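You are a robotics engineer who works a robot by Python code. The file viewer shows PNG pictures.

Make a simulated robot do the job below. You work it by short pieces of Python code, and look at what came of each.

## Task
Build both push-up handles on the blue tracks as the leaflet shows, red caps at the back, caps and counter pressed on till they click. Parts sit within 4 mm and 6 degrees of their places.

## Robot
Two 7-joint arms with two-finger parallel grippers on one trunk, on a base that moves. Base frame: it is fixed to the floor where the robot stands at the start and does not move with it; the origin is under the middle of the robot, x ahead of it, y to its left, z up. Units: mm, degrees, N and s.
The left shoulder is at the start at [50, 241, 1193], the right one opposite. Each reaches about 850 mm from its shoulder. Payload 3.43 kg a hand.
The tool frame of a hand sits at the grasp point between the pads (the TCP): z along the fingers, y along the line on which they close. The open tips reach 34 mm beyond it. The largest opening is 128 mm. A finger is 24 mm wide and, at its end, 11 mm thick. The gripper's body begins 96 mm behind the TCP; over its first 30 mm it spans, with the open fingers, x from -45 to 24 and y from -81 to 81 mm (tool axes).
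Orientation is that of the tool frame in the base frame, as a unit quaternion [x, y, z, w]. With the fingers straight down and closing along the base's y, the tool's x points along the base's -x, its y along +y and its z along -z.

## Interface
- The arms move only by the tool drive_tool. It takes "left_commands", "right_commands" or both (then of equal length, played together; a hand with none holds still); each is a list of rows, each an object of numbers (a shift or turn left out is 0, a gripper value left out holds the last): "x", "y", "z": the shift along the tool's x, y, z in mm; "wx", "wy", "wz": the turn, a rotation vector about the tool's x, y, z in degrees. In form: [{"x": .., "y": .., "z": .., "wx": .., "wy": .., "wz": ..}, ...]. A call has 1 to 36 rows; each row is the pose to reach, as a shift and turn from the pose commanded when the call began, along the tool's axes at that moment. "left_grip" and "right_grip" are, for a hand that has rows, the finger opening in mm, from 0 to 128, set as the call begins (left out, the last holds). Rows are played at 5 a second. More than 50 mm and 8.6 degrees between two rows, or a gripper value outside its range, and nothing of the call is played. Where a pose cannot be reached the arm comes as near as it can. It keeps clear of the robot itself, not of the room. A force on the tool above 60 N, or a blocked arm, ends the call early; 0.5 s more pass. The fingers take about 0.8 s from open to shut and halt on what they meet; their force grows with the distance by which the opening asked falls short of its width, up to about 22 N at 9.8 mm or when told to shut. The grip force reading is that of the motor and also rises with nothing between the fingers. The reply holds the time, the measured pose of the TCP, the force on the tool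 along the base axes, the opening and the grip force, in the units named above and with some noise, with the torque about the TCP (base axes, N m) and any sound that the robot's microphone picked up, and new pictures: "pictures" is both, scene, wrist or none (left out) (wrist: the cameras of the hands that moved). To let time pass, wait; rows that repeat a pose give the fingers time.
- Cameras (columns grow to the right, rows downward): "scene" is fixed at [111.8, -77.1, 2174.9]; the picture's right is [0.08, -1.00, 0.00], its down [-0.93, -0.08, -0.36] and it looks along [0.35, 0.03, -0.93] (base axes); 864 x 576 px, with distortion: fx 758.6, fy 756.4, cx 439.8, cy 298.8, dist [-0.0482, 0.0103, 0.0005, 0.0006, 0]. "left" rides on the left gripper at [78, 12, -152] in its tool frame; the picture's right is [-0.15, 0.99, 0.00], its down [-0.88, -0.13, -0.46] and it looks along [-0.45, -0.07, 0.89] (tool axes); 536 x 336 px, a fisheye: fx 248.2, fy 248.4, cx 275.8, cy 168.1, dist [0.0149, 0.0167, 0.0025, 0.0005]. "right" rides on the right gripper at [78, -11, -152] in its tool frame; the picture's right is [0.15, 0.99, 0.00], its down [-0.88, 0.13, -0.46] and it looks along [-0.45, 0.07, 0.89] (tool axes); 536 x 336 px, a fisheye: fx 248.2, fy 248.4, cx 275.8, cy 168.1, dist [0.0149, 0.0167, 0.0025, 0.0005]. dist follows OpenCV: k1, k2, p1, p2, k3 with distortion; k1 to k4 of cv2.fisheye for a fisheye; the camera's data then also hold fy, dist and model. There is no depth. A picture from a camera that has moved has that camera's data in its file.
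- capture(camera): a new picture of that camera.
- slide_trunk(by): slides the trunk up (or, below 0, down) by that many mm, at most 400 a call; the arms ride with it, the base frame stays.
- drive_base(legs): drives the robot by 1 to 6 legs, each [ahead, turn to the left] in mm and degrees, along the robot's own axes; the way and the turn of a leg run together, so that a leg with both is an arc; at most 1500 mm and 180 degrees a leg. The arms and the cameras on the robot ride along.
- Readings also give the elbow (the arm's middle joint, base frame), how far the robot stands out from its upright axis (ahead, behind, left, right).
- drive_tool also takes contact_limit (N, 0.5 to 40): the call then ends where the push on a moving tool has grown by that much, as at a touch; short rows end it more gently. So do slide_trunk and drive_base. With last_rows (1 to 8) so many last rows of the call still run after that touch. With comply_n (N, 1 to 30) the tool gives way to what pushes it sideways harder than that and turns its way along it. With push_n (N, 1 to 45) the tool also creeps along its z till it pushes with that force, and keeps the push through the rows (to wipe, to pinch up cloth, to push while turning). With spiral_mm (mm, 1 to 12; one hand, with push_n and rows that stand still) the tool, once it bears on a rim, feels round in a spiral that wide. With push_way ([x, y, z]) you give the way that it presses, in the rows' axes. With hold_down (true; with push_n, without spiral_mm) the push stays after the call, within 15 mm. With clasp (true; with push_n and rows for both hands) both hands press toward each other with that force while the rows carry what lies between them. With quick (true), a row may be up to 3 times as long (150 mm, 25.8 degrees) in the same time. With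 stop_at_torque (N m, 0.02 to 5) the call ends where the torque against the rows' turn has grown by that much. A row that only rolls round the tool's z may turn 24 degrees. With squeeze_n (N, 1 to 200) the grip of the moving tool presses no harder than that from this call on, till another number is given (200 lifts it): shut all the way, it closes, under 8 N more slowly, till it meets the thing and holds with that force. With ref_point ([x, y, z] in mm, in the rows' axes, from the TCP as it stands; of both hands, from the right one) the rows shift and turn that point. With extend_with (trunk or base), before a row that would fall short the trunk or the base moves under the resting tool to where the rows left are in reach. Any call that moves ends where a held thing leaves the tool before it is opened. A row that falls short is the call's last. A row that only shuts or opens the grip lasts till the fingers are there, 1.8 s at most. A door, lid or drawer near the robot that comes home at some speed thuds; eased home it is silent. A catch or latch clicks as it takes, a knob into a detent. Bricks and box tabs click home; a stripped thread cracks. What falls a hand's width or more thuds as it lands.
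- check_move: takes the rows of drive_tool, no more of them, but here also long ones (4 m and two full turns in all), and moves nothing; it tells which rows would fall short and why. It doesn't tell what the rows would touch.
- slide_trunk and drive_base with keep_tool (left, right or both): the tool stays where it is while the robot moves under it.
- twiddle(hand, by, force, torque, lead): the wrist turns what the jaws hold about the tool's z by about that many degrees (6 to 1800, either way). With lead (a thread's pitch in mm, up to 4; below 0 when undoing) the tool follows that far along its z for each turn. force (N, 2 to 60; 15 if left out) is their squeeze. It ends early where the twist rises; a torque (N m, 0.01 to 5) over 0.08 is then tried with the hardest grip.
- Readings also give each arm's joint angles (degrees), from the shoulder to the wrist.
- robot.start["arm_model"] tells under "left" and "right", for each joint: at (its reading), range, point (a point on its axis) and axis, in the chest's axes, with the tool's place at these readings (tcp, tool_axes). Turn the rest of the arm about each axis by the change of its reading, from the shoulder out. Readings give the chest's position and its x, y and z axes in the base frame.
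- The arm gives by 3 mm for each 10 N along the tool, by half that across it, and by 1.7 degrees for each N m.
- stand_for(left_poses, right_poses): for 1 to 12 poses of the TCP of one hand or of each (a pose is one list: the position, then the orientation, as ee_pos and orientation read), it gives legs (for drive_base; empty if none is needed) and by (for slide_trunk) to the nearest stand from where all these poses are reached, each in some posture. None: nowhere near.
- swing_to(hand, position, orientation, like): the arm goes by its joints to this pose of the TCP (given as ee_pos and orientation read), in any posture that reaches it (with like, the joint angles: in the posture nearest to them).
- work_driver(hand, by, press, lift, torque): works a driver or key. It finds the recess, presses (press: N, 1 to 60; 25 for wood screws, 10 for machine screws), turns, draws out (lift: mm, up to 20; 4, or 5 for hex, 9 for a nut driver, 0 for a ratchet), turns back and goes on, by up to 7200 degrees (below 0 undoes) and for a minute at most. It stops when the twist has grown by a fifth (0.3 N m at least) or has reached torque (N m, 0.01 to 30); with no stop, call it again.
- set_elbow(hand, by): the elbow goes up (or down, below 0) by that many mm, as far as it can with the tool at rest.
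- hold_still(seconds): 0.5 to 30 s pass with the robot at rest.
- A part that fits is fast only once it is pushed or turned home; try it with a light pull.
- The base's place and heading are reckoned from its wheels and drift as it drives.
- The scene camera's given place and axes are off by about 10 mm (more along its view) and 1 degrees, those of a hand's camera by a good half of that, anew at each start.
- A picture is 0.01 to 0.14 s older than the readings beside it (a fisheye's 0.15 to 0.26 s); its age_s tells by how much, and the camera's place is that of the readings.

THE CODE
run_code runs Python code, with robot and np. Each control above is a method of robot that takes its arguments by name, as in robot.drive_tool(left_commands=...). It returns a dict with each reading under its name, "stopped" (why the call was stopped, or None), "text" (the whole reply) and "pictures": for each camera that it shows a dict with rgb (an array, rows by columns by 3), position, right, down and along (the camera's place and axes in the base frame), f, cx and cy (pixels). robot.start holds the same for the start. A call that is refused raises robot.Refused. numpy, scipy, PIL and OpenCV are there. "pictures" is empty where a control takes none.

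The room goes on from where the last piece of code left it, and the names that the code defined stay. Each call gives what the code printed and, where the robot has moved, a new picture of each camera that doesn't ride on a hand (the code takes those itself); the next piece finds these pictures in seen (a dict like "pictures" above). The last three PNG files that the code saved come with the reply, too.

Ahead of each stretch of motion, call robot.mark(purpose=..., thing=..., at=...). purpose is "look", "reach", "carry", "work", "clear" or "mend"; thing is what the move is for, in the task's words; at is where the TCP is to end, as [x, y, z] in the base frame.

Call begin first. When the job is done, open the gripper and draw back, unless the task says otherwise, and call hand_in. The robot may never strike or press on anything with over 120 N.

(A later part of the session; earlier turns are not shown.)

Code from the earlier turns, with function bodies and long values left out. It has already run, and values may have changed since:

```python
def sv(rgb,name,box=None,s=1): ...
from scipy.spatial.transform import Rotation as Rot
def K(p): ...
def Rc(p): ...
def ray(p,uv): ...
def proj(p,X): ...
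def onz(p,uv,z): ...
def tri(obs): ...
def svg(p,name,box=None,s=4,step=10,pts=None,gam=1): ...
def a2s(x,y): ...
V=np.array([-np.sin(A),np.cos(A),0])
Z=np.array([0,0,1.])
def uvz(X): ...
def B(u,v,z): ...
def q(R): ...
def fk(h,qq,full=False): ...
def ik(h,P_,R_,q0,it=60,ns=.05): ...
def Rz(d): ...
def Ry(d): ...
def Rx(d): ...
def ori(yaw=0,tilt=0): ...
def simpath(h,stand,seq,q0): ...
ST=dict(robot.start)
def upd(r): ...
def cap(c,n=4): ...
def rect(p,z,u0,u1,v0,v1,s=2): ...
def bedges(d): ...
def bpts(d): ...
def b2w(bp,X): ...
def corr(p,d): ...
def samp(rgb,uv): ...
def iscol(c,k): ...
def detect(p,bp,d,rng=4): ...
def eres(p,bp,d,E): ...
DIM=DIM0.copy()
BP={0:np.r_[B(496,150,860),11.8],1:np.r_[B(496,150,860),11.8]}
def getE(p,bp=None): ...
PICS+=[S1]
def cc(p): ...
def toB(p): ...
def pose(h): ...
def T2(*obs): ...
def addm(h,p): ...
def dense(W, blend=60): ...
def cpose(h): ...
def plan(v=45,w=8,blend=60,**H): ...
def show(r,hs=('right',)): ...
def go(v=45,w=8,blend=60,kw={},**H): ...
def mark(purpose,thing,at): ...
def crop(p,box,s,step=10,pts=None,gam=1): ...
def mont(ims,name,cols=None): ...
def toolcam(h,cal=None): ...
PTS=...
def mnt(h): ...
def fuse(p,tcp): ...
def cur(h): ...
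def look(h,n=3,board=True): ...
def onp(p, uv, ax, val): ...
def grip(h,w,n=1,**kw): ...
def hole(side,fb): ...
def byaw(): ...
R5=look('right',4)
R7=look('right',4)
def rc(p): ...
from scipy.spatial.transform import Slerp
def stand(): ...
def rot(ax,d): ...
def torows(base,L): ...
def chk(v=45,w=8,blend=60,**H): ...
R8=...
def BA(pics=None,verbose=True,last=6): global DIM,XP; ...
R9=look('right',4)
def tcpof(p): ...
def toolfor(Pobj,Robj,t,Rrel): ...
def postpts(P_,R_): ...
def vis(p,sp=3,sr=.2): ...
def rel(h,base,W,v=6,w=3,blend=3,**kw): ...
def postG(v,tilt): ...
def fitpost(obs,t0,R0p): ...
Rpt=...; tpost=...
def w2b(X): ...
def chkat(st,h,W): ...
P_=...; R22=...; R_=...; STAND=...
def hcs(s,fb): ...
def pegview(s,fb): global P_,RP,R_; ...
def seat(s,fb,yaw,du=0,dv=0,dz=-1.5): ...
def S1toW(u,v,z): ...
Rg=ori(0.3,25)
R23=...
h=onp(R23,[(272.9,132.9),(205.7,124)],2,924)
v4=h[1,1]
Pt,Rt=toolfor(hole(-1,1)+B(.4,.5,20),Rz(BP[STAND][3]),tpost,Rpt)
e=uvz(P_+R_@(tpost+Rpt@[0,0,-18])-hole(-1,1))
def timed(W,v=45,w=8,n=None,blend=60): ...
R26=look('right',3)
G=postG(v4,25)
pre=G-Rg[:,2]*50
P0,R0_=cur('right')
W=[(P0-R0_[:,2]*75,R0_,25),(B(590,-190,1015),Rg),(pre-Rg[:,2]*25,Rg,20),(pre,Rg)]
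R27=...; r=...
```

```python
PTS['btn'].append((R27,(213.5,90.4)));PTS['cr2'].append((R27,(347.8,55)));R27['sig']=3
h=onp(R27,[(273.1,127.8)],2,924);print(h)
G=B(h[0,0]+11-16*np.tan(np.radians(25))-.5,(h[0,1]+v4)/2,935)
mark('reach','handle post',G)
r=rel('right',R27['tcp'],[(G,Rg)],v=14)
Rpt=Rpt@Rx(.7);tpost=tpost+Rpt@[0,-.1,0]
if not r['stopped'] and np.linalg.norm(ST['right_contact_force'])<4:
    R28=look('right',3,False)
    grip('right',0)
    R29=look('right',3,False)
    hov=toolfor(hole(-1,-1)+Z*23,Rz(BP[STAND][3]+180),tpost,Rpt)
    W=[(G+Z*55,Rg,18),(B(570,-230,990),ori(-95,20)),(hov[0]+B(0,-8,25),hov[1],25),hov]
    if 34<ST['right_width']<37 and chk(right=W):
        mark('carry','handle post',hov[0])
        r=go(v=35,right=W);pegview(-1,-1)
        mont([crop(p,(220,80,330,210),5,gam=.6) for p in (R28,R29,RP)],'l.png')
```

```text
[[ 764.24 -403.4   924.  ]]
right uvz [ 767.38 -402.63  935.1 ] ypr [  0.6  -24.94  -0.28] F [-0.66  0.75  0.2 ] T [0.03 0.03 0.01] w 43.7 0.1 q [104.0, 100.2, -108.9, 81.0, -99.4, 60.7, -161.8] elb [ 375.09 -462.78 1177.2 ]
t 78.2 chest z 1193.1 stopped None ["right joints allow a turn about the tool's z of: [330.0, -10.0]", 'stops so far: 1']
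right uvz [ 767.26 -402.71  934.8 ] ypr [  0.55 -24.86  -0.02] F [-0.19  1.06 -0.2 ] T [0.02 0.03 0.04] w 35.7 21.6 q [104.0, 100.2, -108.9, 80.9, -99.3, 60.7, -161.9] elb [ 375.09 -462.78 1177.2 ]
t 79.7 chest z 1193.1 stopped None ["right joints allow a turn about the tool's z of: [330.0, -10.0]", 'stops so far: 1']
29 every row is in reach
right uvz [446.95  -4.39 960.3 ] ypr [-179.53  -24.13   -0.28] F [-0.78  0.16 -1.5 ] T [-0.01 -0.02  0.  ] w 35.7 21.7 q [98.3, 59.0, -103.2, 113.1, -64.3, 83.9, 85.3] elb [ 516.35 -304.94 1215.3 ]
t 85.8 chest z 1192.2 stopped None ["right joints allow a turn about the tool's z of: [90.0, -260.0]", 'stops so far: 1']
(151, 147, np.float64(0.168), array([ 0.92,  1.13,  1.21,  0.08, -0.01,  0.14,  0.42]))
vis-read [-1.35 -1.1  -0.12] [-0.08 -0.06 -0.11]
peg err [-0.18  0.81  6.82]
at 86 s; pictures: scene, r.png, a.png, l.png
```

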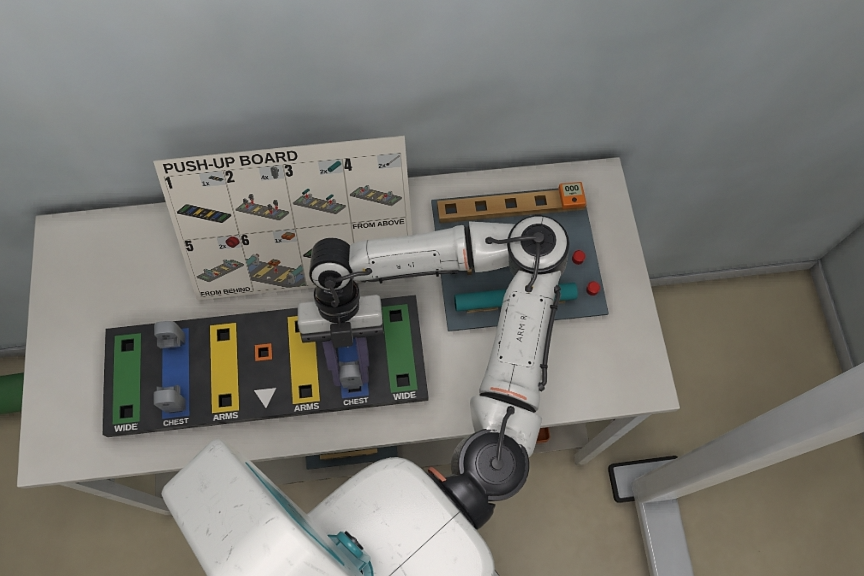

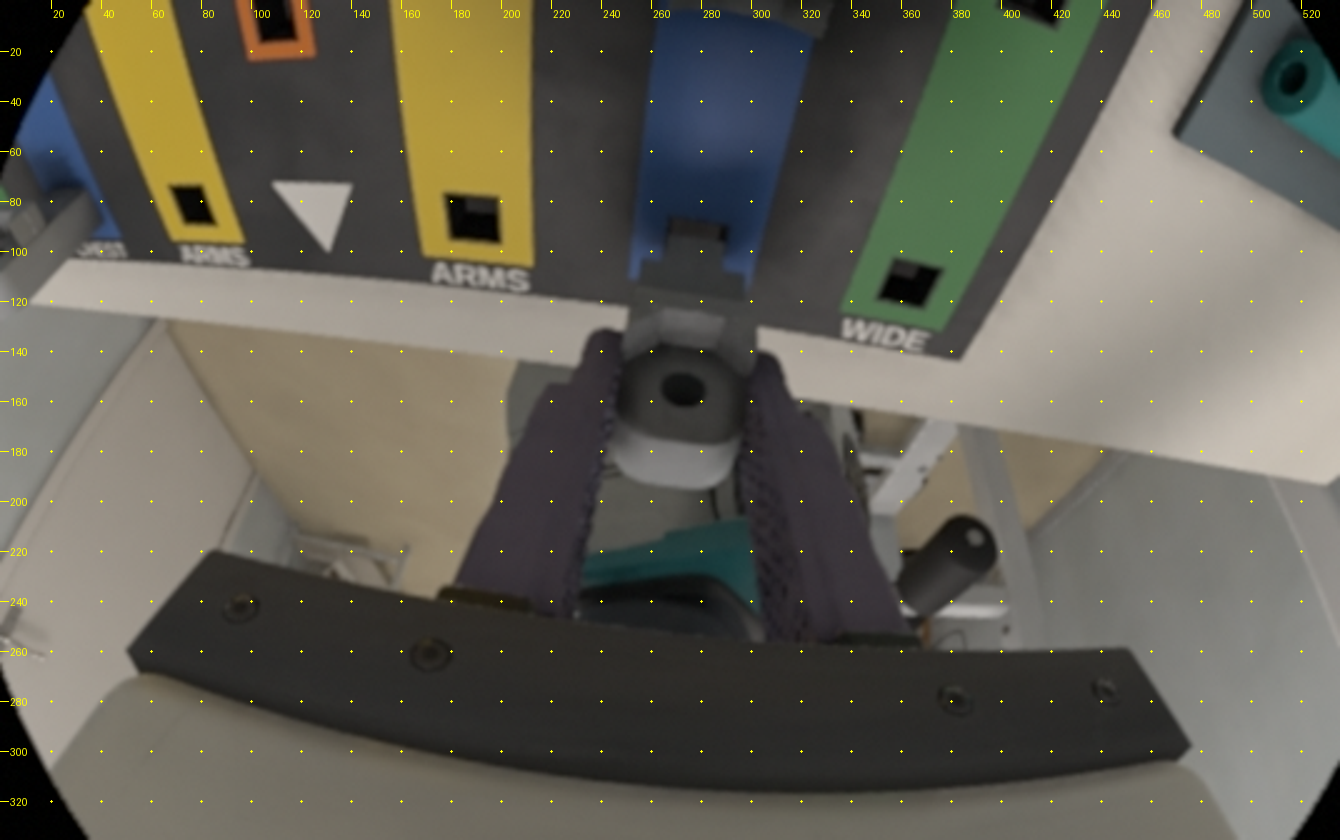

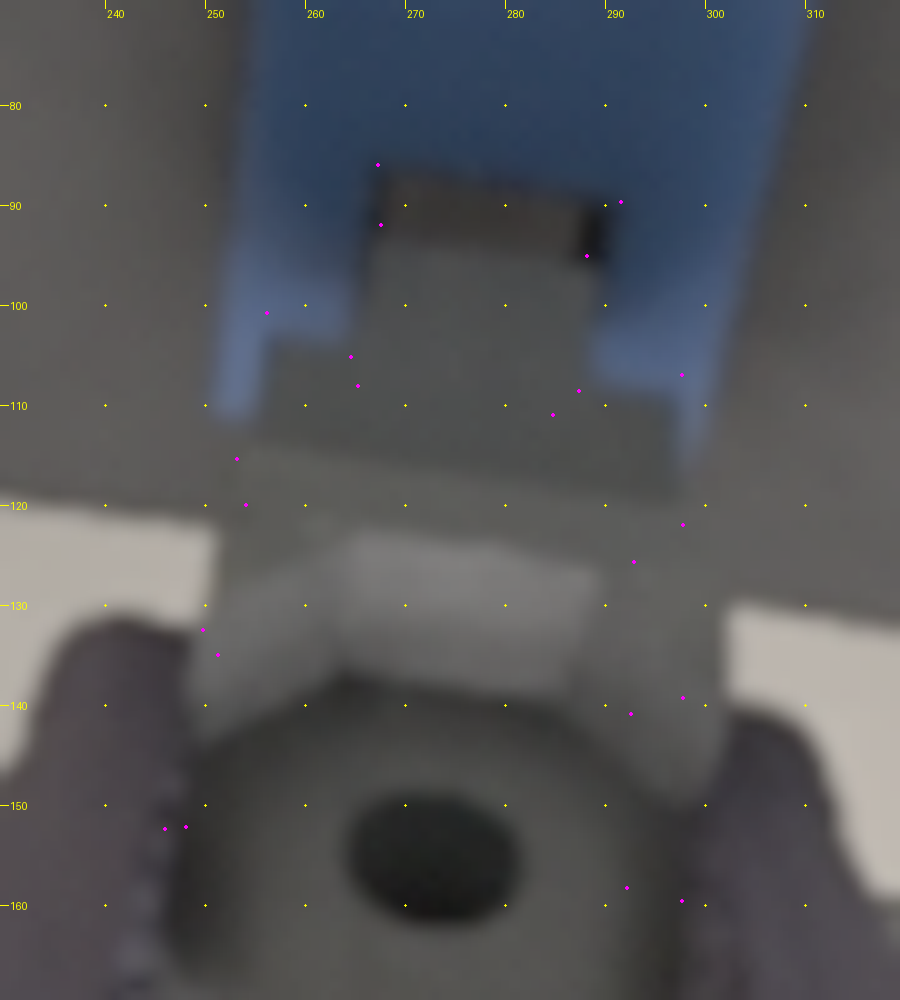

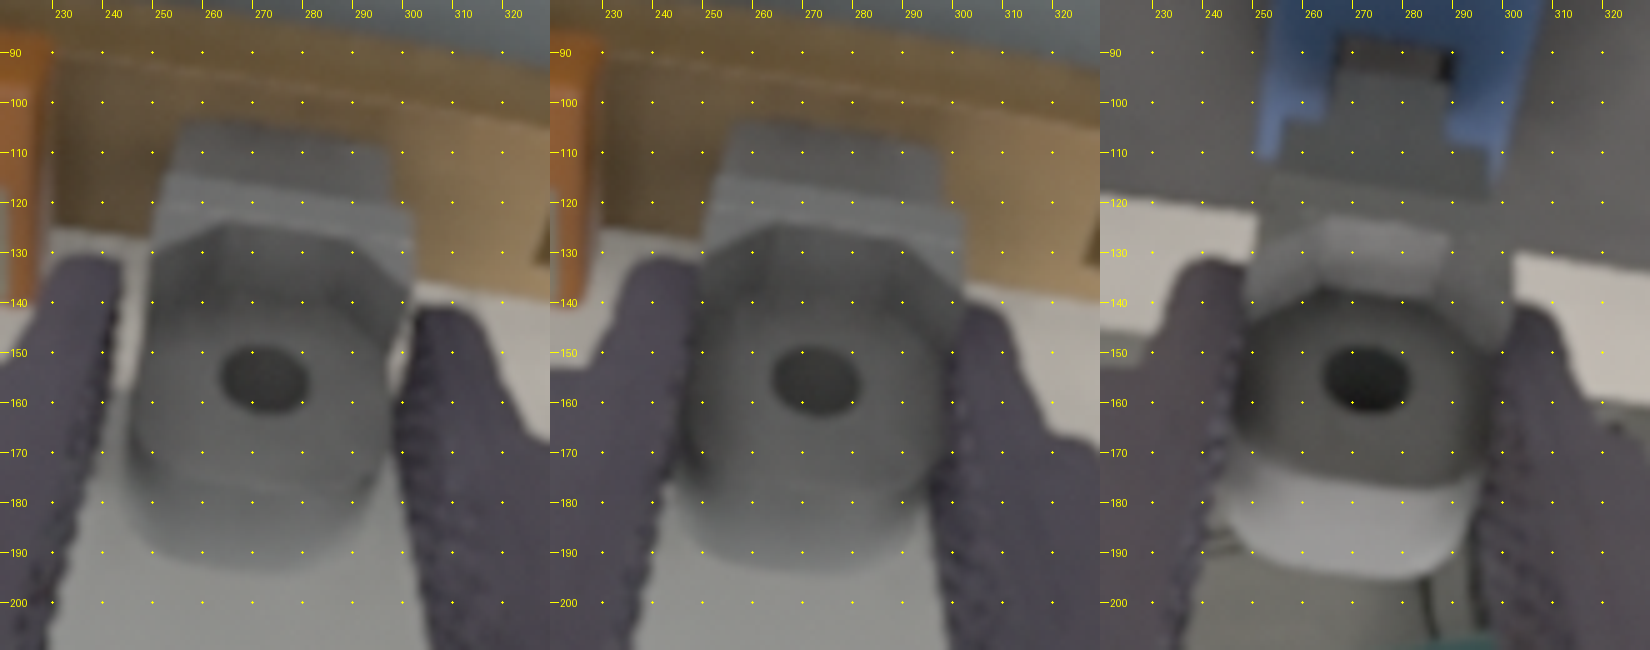

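```python
tpost=tpost+Rpt@[.8,0,1.1]
r=seat(-1,-1,180,du=-.8,dv=0,dz=-6);RP['sig']=2;pegview(-1,-1);RP['sig']=3
```

```text
right uvz [448.05  -5.95 932.2 ] ypr [-179.47  -25.18   -0.4 ] F [-3.28 -0.54  0.1 ] T [0.01 0.15 0.03] w 35.7 21.7 q [96.5, 58.4, -106.6, 111.7, -65.4, 80.4, 82.6] elb [ 514.63 -299.98 1207.4 ]
t 88.2 chest z 1190.3 stopped stopped in row 9 (right hand): the force on the tool changed by as much as was asked; the commanded pose now lies on the row's line, as far along as the tool got ["right joints allow a turn about the tool's z of: [90.0, -260.0]", 'stops so far: 1', "stopped in row 9 (right hand): the force on the tool changed by as much as was asked; the commanded pose now lies on the row's line, as far along as the tool got"]
(153, 150, np.float64(0.156), array([0.52, 0.62, 1.89, 0.05, 0.03, 0.08, 0.48]))
vis-read [-1.62 -0.81 -0.81] [-0.07 -0.02 -0.02]
peg err [ -2.16  -0.15 -20.46]
at 88 s; pictures: scene, r.png, a.png
```

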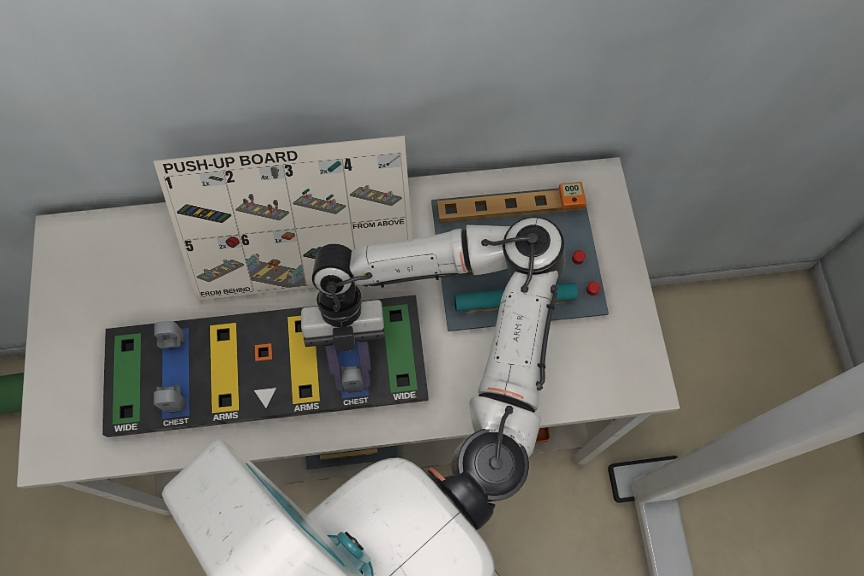

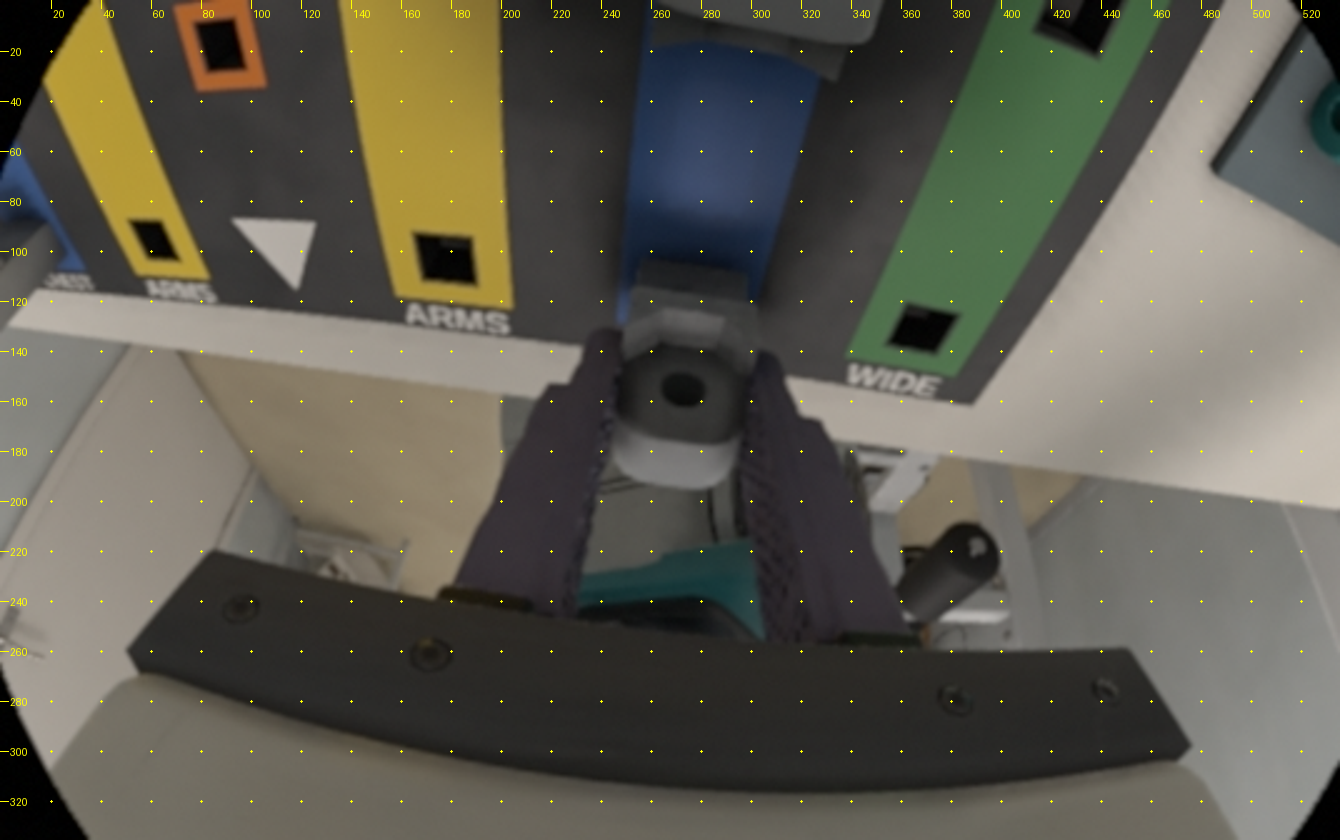

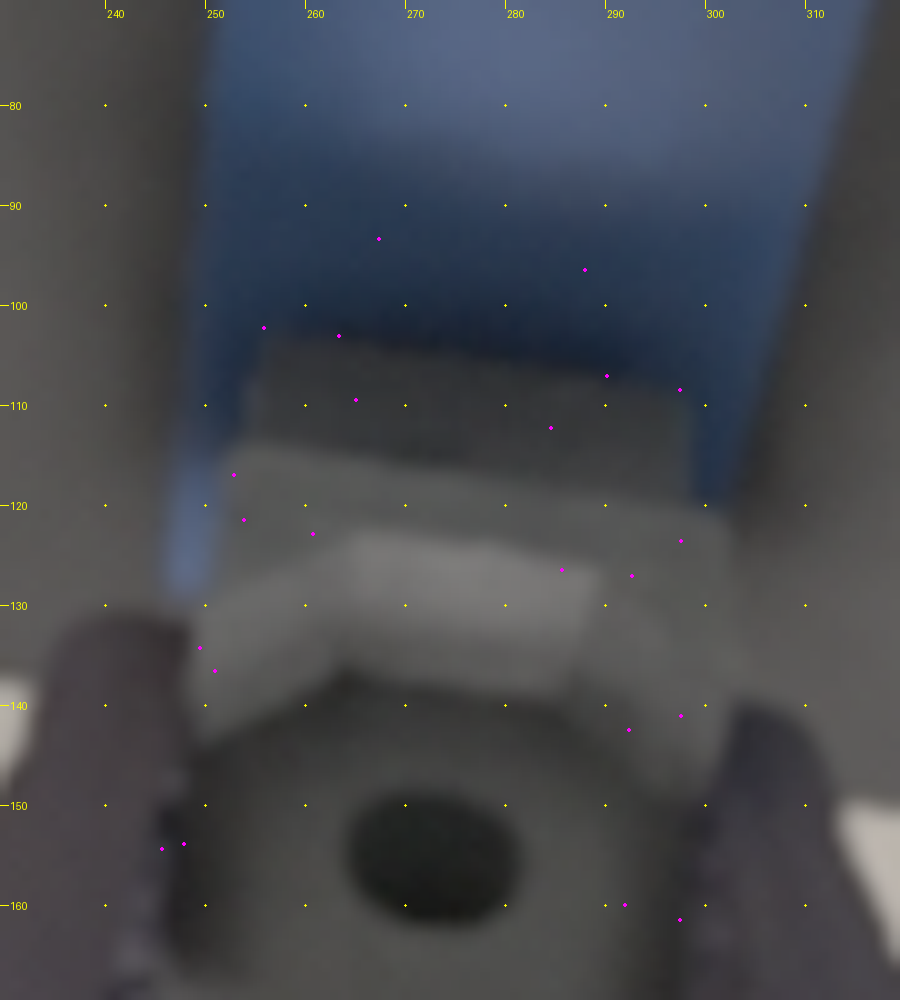

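```python
R30=RP
PTS['t1L']=[(R5,(188.7,50)),(R22,(114,73))];PTS['t2L']=[(R7,(171,52)),(R5,(93.3,49)),(R22,(38,62))];PTS['t1R']=[(R8,(372.5,16.5)),(R9,(379.5,14.5))]
BA(verbose=2,last=8)
mont([crop(R5,(170,30,210,70),10),crop(R22,(95,53,135,93),10),crop(R7,(150,32,190,72),10),crop(R5,(73,30,113,70),10),crop(R22,(18,42,58,82),10),crop(R8,(350,0,398,40),8),crop(R26,(65,85,105,125),10),crop(R26,(0,82,40,122),10)],'a.png',4)
print('rail',T2((R8,(333.5,27)),(R7,(217,71.5))),T2((R8,(314.5,91)),(R7,(267,77.5))))
print('horn',T2((R30,(390,215)),(PICS[-2],(390,214))), uvz(ray(rc(R30),(390,215))),uvz(rc(R30)['position']))
```

```text
cost 451.8 fing [-0.24  0.14  1.   -0.64]
left [-1.87  8.14  1.77  0.32  0.69  0.05] [0.21 0.31 0.4  0.05 0.03 0.03]
right [ 1.41  0.02  4.92 -0.13  0.53 -0.19] [0.18 0.19 0.33 0.03 0.03 0.03]
dim [ 72.02 160.06 248.18  23.92  83.02  62.47  11.37  19.96   9.04  15.  ]
bp [499.5  154.75 865.9   12.25] 0.26318633794830976 [0.29 0.24 0.04]
right 0 [-0.54  0.74 -0.56 -0.06  0.   -0.07 -0.  ]
right 196 [-2.43  1.   -0.54 -0.05 -0.26  0.04  0.4 ]
right 183 [-0.06 -0.31  0.31  0.04 -0.07 -0.04  0.41]
right 172 [ 1.75 -0.83  0.07 -0.09 -0.34 -0.36  0.43]
right 173 [ 0.36  0.13  0.37 -0.04 -0.01 -0.1   0.42]
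right 0 [ 0.65  0.61  0.04 -0.07  0.08  0.04  0.  ]
right 147 [0.67 0.5  0.57 0.01 0.01 0.15 0.39]
right 150 [0.25 0.1  1.3  0.01 0.05 0.09 0.44]
btn [ 761.15 -464.62  886.55] [0.86 0.95 1.08] [0.2, 0.1, 0.3, 0.3, 0.1, 0.2, 0.1, 0.0]
cr1 [ 690.89 -342.49  864.65] [0.73 1.02 1.97] [0.1, 0.4, 0.3, 0.3]
cr2 [ 709.82 -342.41  864.3 ] [0.55 0.49 1.06] [0.7, 0.1, 0.1, 0.2, 0.3, 0.1]
cr3 [ 690.28 -242.59  864.51] [0.3  0.32 0.53] [0.3, 0.3, 0.3, 0.1, 0.0, 0.2, 0.4, 0.3, 0.3]
cr4 [ 709.54 -242.58  864.41] [0.35 0.32 0.54] [0.2, 0.2, 0.4, 0.1, 0.3, 0.3, 0.5, 0.1, 0.2]
trayBL [ 809.49 -187.75  846.88] [1.36 0.42 1.61] [0.4, 0.3, 0.3, 0.5, 0.3, 0.3]
trayFL [ 530.62 -187.76  846.96] [0.3  0.34 0.57] [0.4, 0.6, 0.3, 0.1, 0.2, 0.5]
tabBR [ 876.13 -592.81  838.17] [1.67 1.75 1.77] [0.8, 0.2, 0.8, 0.3, 0.4]
h1 [ 764.13 -222.34  924.6 ] [1.03 0.39 1.23] [0.2, 0.3, 0.2, 0.1]
h2 [ 764.44 -282.3   924.53] [0.53 0.35 0.52] [0.3, 0.4, 0.1, 0.2, 0.2]
h3 [ 764.02 -342.03  924.97] [0.81 0.55 0.91] [0.3, 0.3, 0.4, 0.1, 0.0]
trayFR [ 531.04 -496.4   847.85] [0.6  1.39 1.86] [0.2, 0.3, 0.5]
cr5 [ 659.57 -242.63  864.51] [0.28 0.38 0.57] [0.4, 0.3, 0.0, 0.4, 0.2, 0.3]
sadl [ 597.46 -203.9   882.91] [0.37 0.56 0.75] [0.0, 0.0]
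t1L [ 578.68 -208.38  862.67] [1.29 1.21 2.22] [0.2, 0.2]
t2L [ 578.32 -337.96  863.85] [0.58 1.   1.23] [0.2, 0.4, 0.2]
t1R [ 572.63 -303.24  851.86] [ 7.23  5.88 18.83] [0.3, 0.2]
rail (array([ 597.69, -287.08,  851.92]), [array([-1.6,  0.6]), array([-0.5, -0.9])]) (array([ 597.06, -229.62,  856.23]), [array([-0.8,  0.3]), array([-0.2, -0.6])])
horn (array([-464.43, -748.91,  429.71]), [array([ 0.3, -0. ]), array([-0.3,  0. ])]) [[-0.73 -0.53 -0.42]] [ 578.3     4.   1032.67]
at 88 s; pictures: a.png
```

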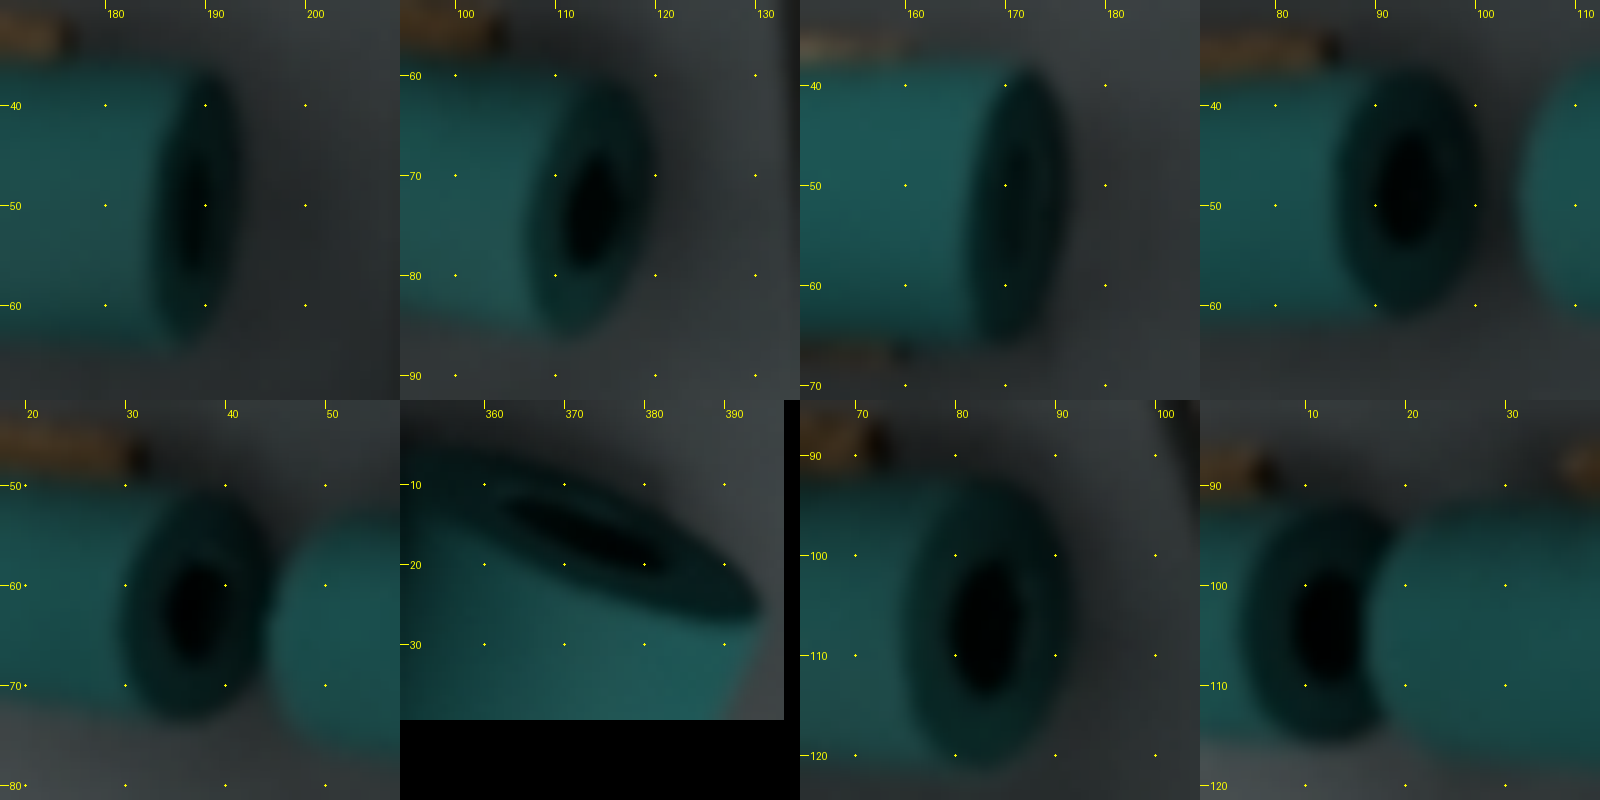

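```python
PTS['t1L'].append((R26,(83.2,107)));PTS['t2L'].append((R26,(12.6,104)));del PTS['t1R']
print(onp(R8,[(372.5,16.5)],2,863))
mark('clear','handle post',P_-R_[:,2]*55)
grip('right',48)
R31=look('right',3)
Rt_=ori(-89.8,0);GT=B(578.5,-258.2,892);pre=GT+Z*40
P0,R0_=cur('right')
W=[(P0-R0_[:,2]*70,R0_,22),(pre+B(0,15,50),Rt_,40),(pre,Rt_)]
def ring(c,a,r,n=16):
    a=np.array(a)/np.linalg.norm(a);e1=np.cross(a,[.3,.2,1.]);e1/=np.linalg.norm(e1);e2=np.cross(a,e1)
    return np.array([c+r*(np.cos(t)*e1+np.sin(t)*e2) for t in np.linspace(0,2*np.pi,n,endpoint=False)])
def tubepts(c,a): return np.r_[ring(c+a*50,a,16,24),ring(c-a*50,a,16,24)]
if chk(right=W):
    mark('reach','handle grip',pre)
    r=go(right=W)
    R32=look('right',3)
    svg(R32,'r.png',None,3,20,proj(cc(R32),tubepts(B(578.5,-258.2,863),V)),.7)
```

```text
[[ 576.06 -308.95  863.  ]]
right uvz [448.33  -5.6  932.9 ] ypr [-179.5   -24.71   -0.34] F [-0.84  0.38  0.1 ] T [0.01 0.01 0.  ] w 47.8 0.1 q [96.6, 58.5, -106.6, 111.9, -65.8, 80.4, 82.9] elb [ 514.63 -299.98 1207.4 ]
t 88.9 chest z 1190.3 stopped None ["right joints allow a turn about the tool's z of: [90.0, -260.0]", 'stops so far: 1']
(162, 160, np.float64(0.153), array([ 0.36, -1.08,  0.08, -0.07,  0.02,  0.03,  0.43]))
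19 every row is in reach
right uvz [ 578.17 -258.91  931.  ] ypr [-90.19   0.13   0.34] F [ 0.21 -0.96 -0.3 ] T [0.   0.   0.02] w 47.8 0.0 q [97.9, 102.2, -100.4, 115.7, -92.8, 88.0, -41.0] elb [ 365.33 -468.92 1177.2 ]
t 93.0 chest z 1186.4 stopped None ["right joints allow a turn about the tool's z of: [210.0, -130.0]", 'stops so far: 1']
(0, 0)
at 93 s; pictures: scene, r.png
```

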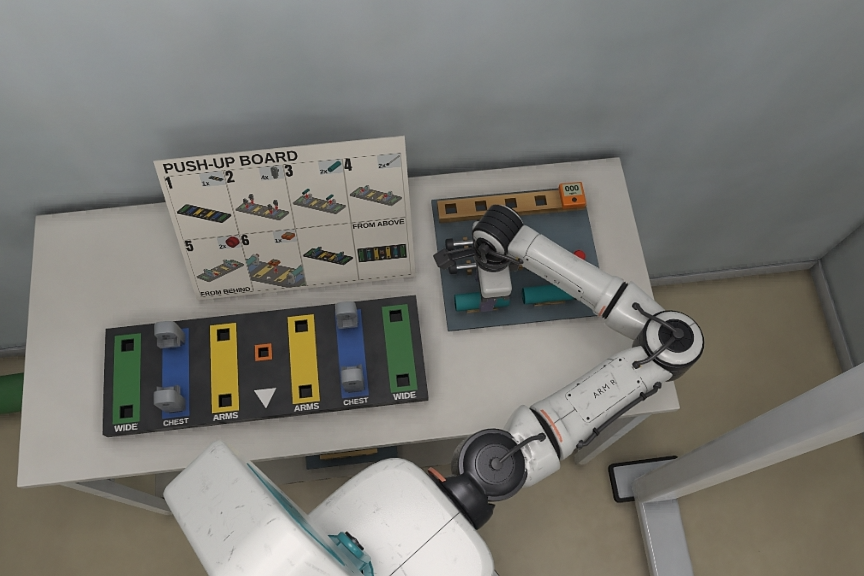

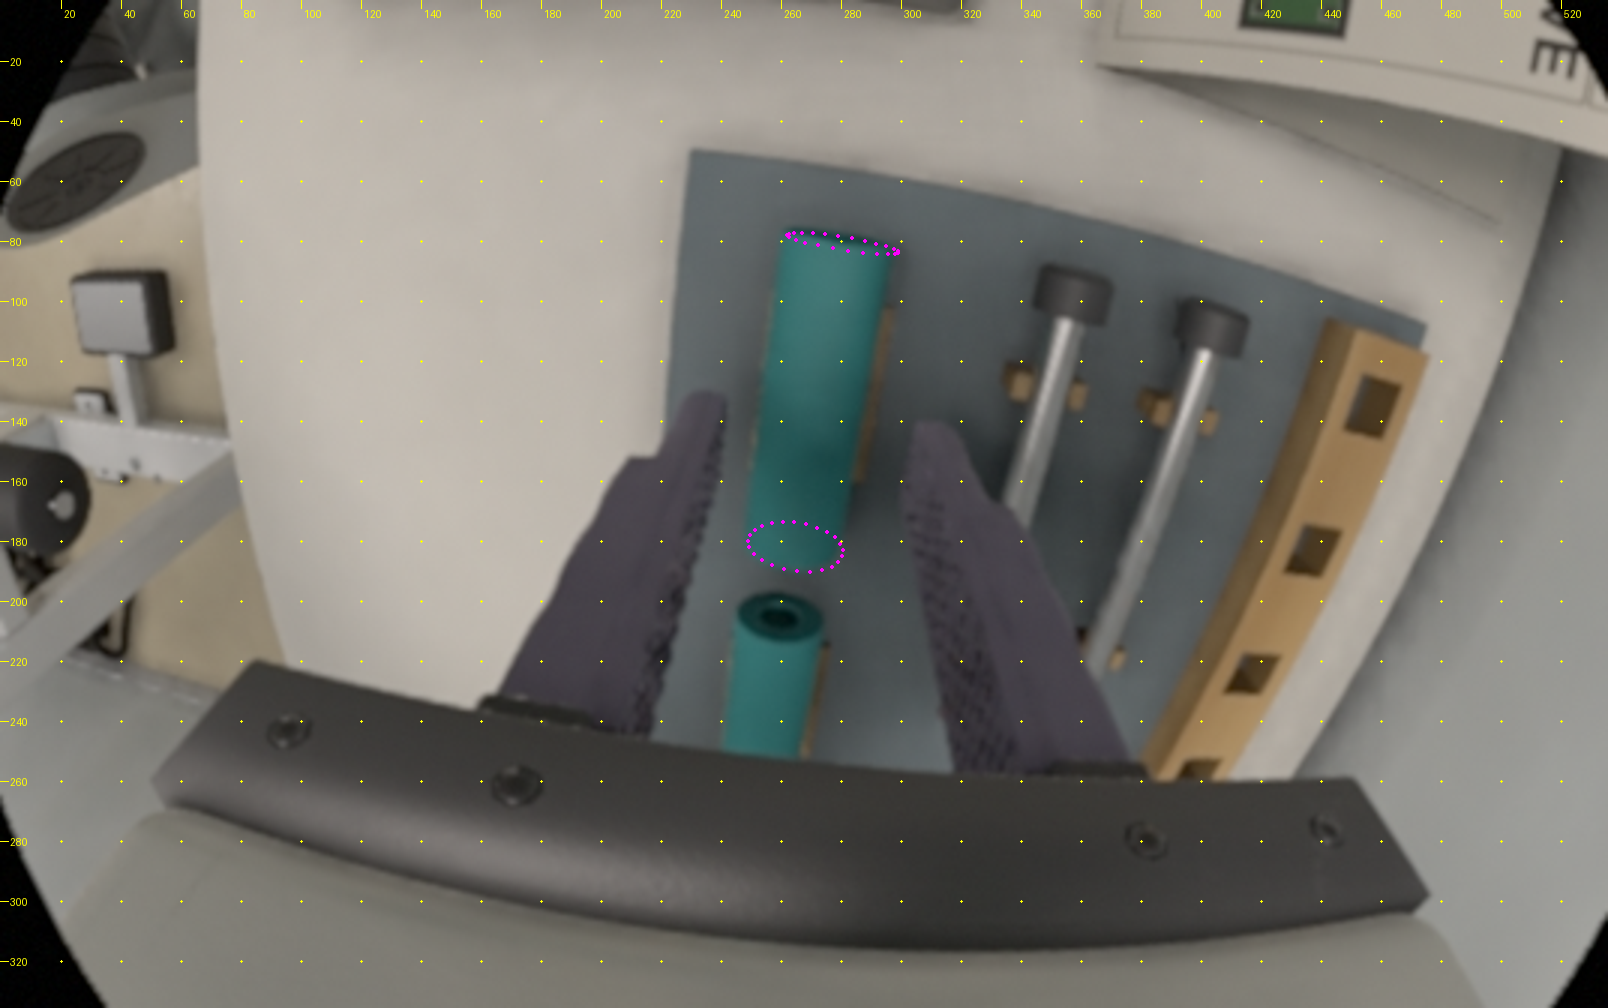

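```python
PTS['t2L'].append((R32,(259.3,205.3)));PTS['trayFL'].append((R32,(229.7,49)));PTS['cr5'].append((R32,(358.7,131.7)));PTS['cr3'].append((R32,(387.3,137)));PTS['cr4'].append((R32,(402.3,140)));PTS['trayBL'].append((R32,(475,107.3)));R32['sig']=2
GT=B(577.2,-257.5,892)
mark('reach','handle grip',GT)
r=rel('right',R32['tcp'],[(GT,Rt_)],v=12)
R33=look('right',3,False)
if not r['stopped'] and np.linalg.norm(ST['right_contact_force'])<5:
    grip('right',0)
R34=look('right',4,False)
mont([crop(p,(210,50,340,230),6,10,proj(cc(p),tubepts(B(577.2,-257.5,863),V)),.6) for p in (R33,R34)],'a.png')
```

```text
right uvz [ 577.77 -258.41  894.4 ] ypr [-89.62   0.18  -0.14] F [ 0.02  0.61 -0.5 ] T [ 0.02 -0.01  0.  ] w 47.8 0.0 q [93.9, 101.1, -104.5, 114.6, -94.9, 80.7, -41.4] elb [ 369.73 -468.41 1176.9 ]
t 94.6 chest z 1186.4 stopped None ["right joints allow a turn about the tool's z of: [210.0, -130.0]", 'stops so far: 1']
right uvz [ 578.12 -258.18  894.8 ] ypr [-89.62   0.07   0.09] F [ 2.64 -0.55  0.3 ] T [ 0.02 -0.11  0.01] w 30.9 22.2 q [93.9, 101.2, -104.4, 114.9, -95.2, 80.6, -41.1] elb [ 369.03 -471.73 1180.8 ]
t 95.9 chest z 1186.4 stopped None ["right joints allow a turn about the tool's z of: [210.0, -130.0]", 'stops so far: 1']
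at 96 s; pictures: scene, a.png
```

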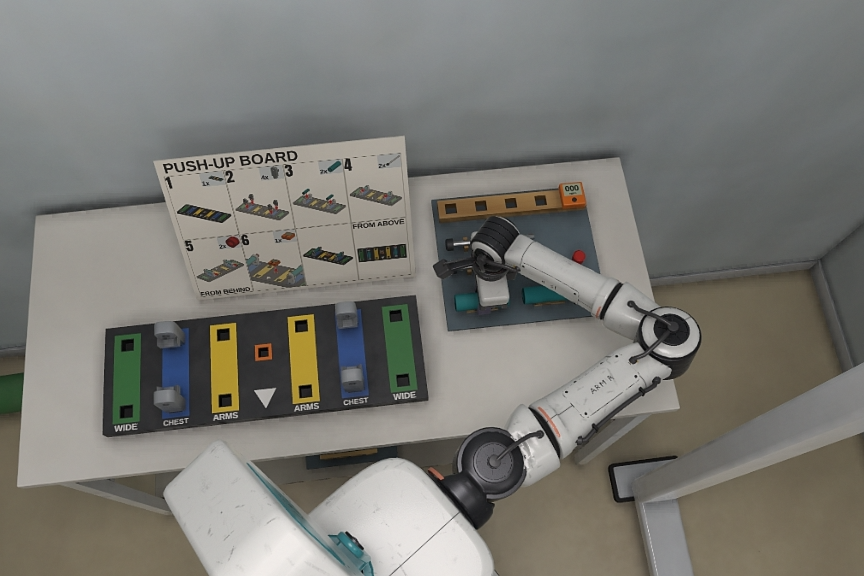

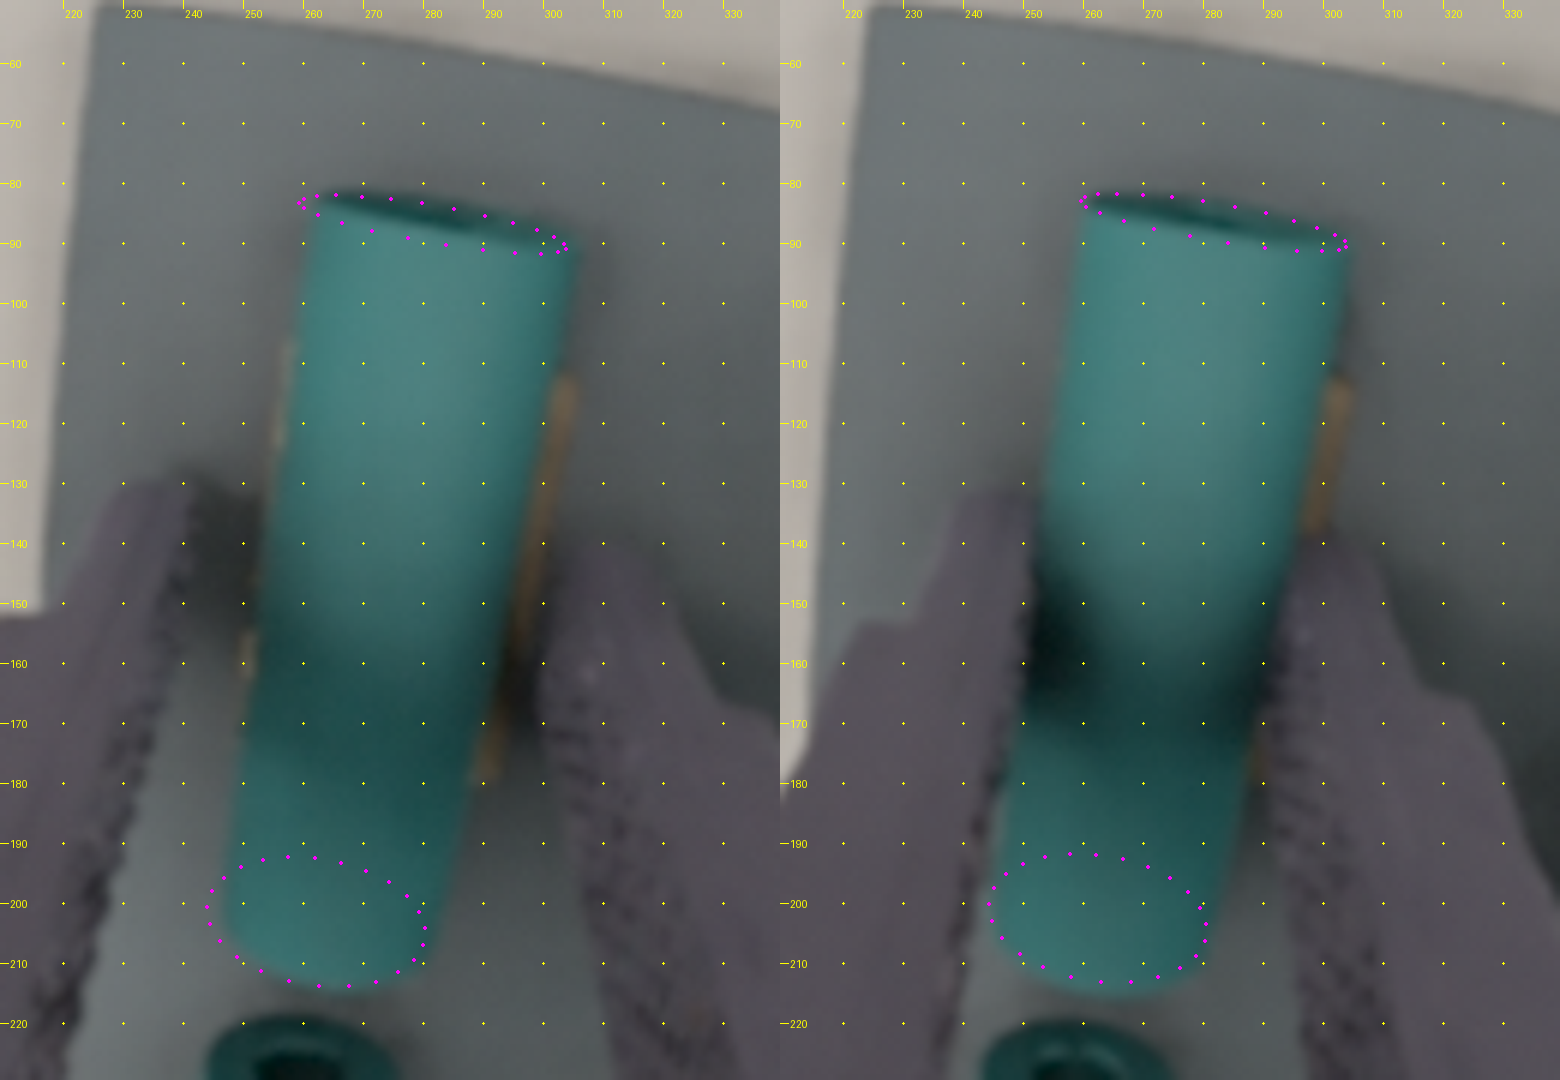

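```python
def trk(s,a=0,z=0): return b2w(BP[STAND],[a,s*DIM[1],z])
ttube=np.array([0.3,0,30.5])
Rp=ori(byaw(),0)
hov=trk(1,0,57+40)-Rp@ttube
P0,R0_=cur('right')
W=[(P0+Z*70,R0_,30),(B(510,-50,1010),ori(-55,0)),(hov+B(0,-20,16),Rp,25),(hov,Rp)]
if chk(right=W):
    mark('carry','handle grip',hov)
    r=go(v=40,right=W)
    R35=look('right',5);P_,R_=vis(R35)
    print('tube',w2b(P_+R_@ttube))
    pp=np.r_[postpts(hole(1,1),Rz(BP[2][3]))[:16],postpts(hole(1,-1),Rz(BP[2][3]))[:16],tubepts(P_+R_@ttube,R_[:,0])]
    svg(R35,'r.png',None,2.5,20,None,.8)
    mont([crop(R35,(215,40,335,240),6,10,None,.6),crop(R35,(215,40,335,240),6,0,proj(rc(R35),pp),.6)],'a.png')
```

```text
20 every row is in reach
right uvz [498.96 315.02 991.2 ] ypr [0.6  0.22 0.14] F [-0.36 -0.23 -0.9 ] T [ 0.01 -0.   -0.01] w 30.8 21.8 q [96.2, -4.7, -95.2, 45.1, -81.3, 90.4, -96.0] elb [ 452.37   17.66 1221.3 ]
t 100.5 chest z 1191.3 stopped None ["right joints allow a turn about the tool's z of: [270.0, -70.0]", 'stops so far: 1']
(269, 260, np.float64(0.167), array([ 0.75, -0.63, -0.64,  0.21, -0.06,  0.06,  0.34]))
vis-read [-1.6   0.36  0.04] [-0.06  0.17 -0.08]
tube [ -1.89 160.83  94.3 ]
at 100 s; pictures: scene, r.png, a.png
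```

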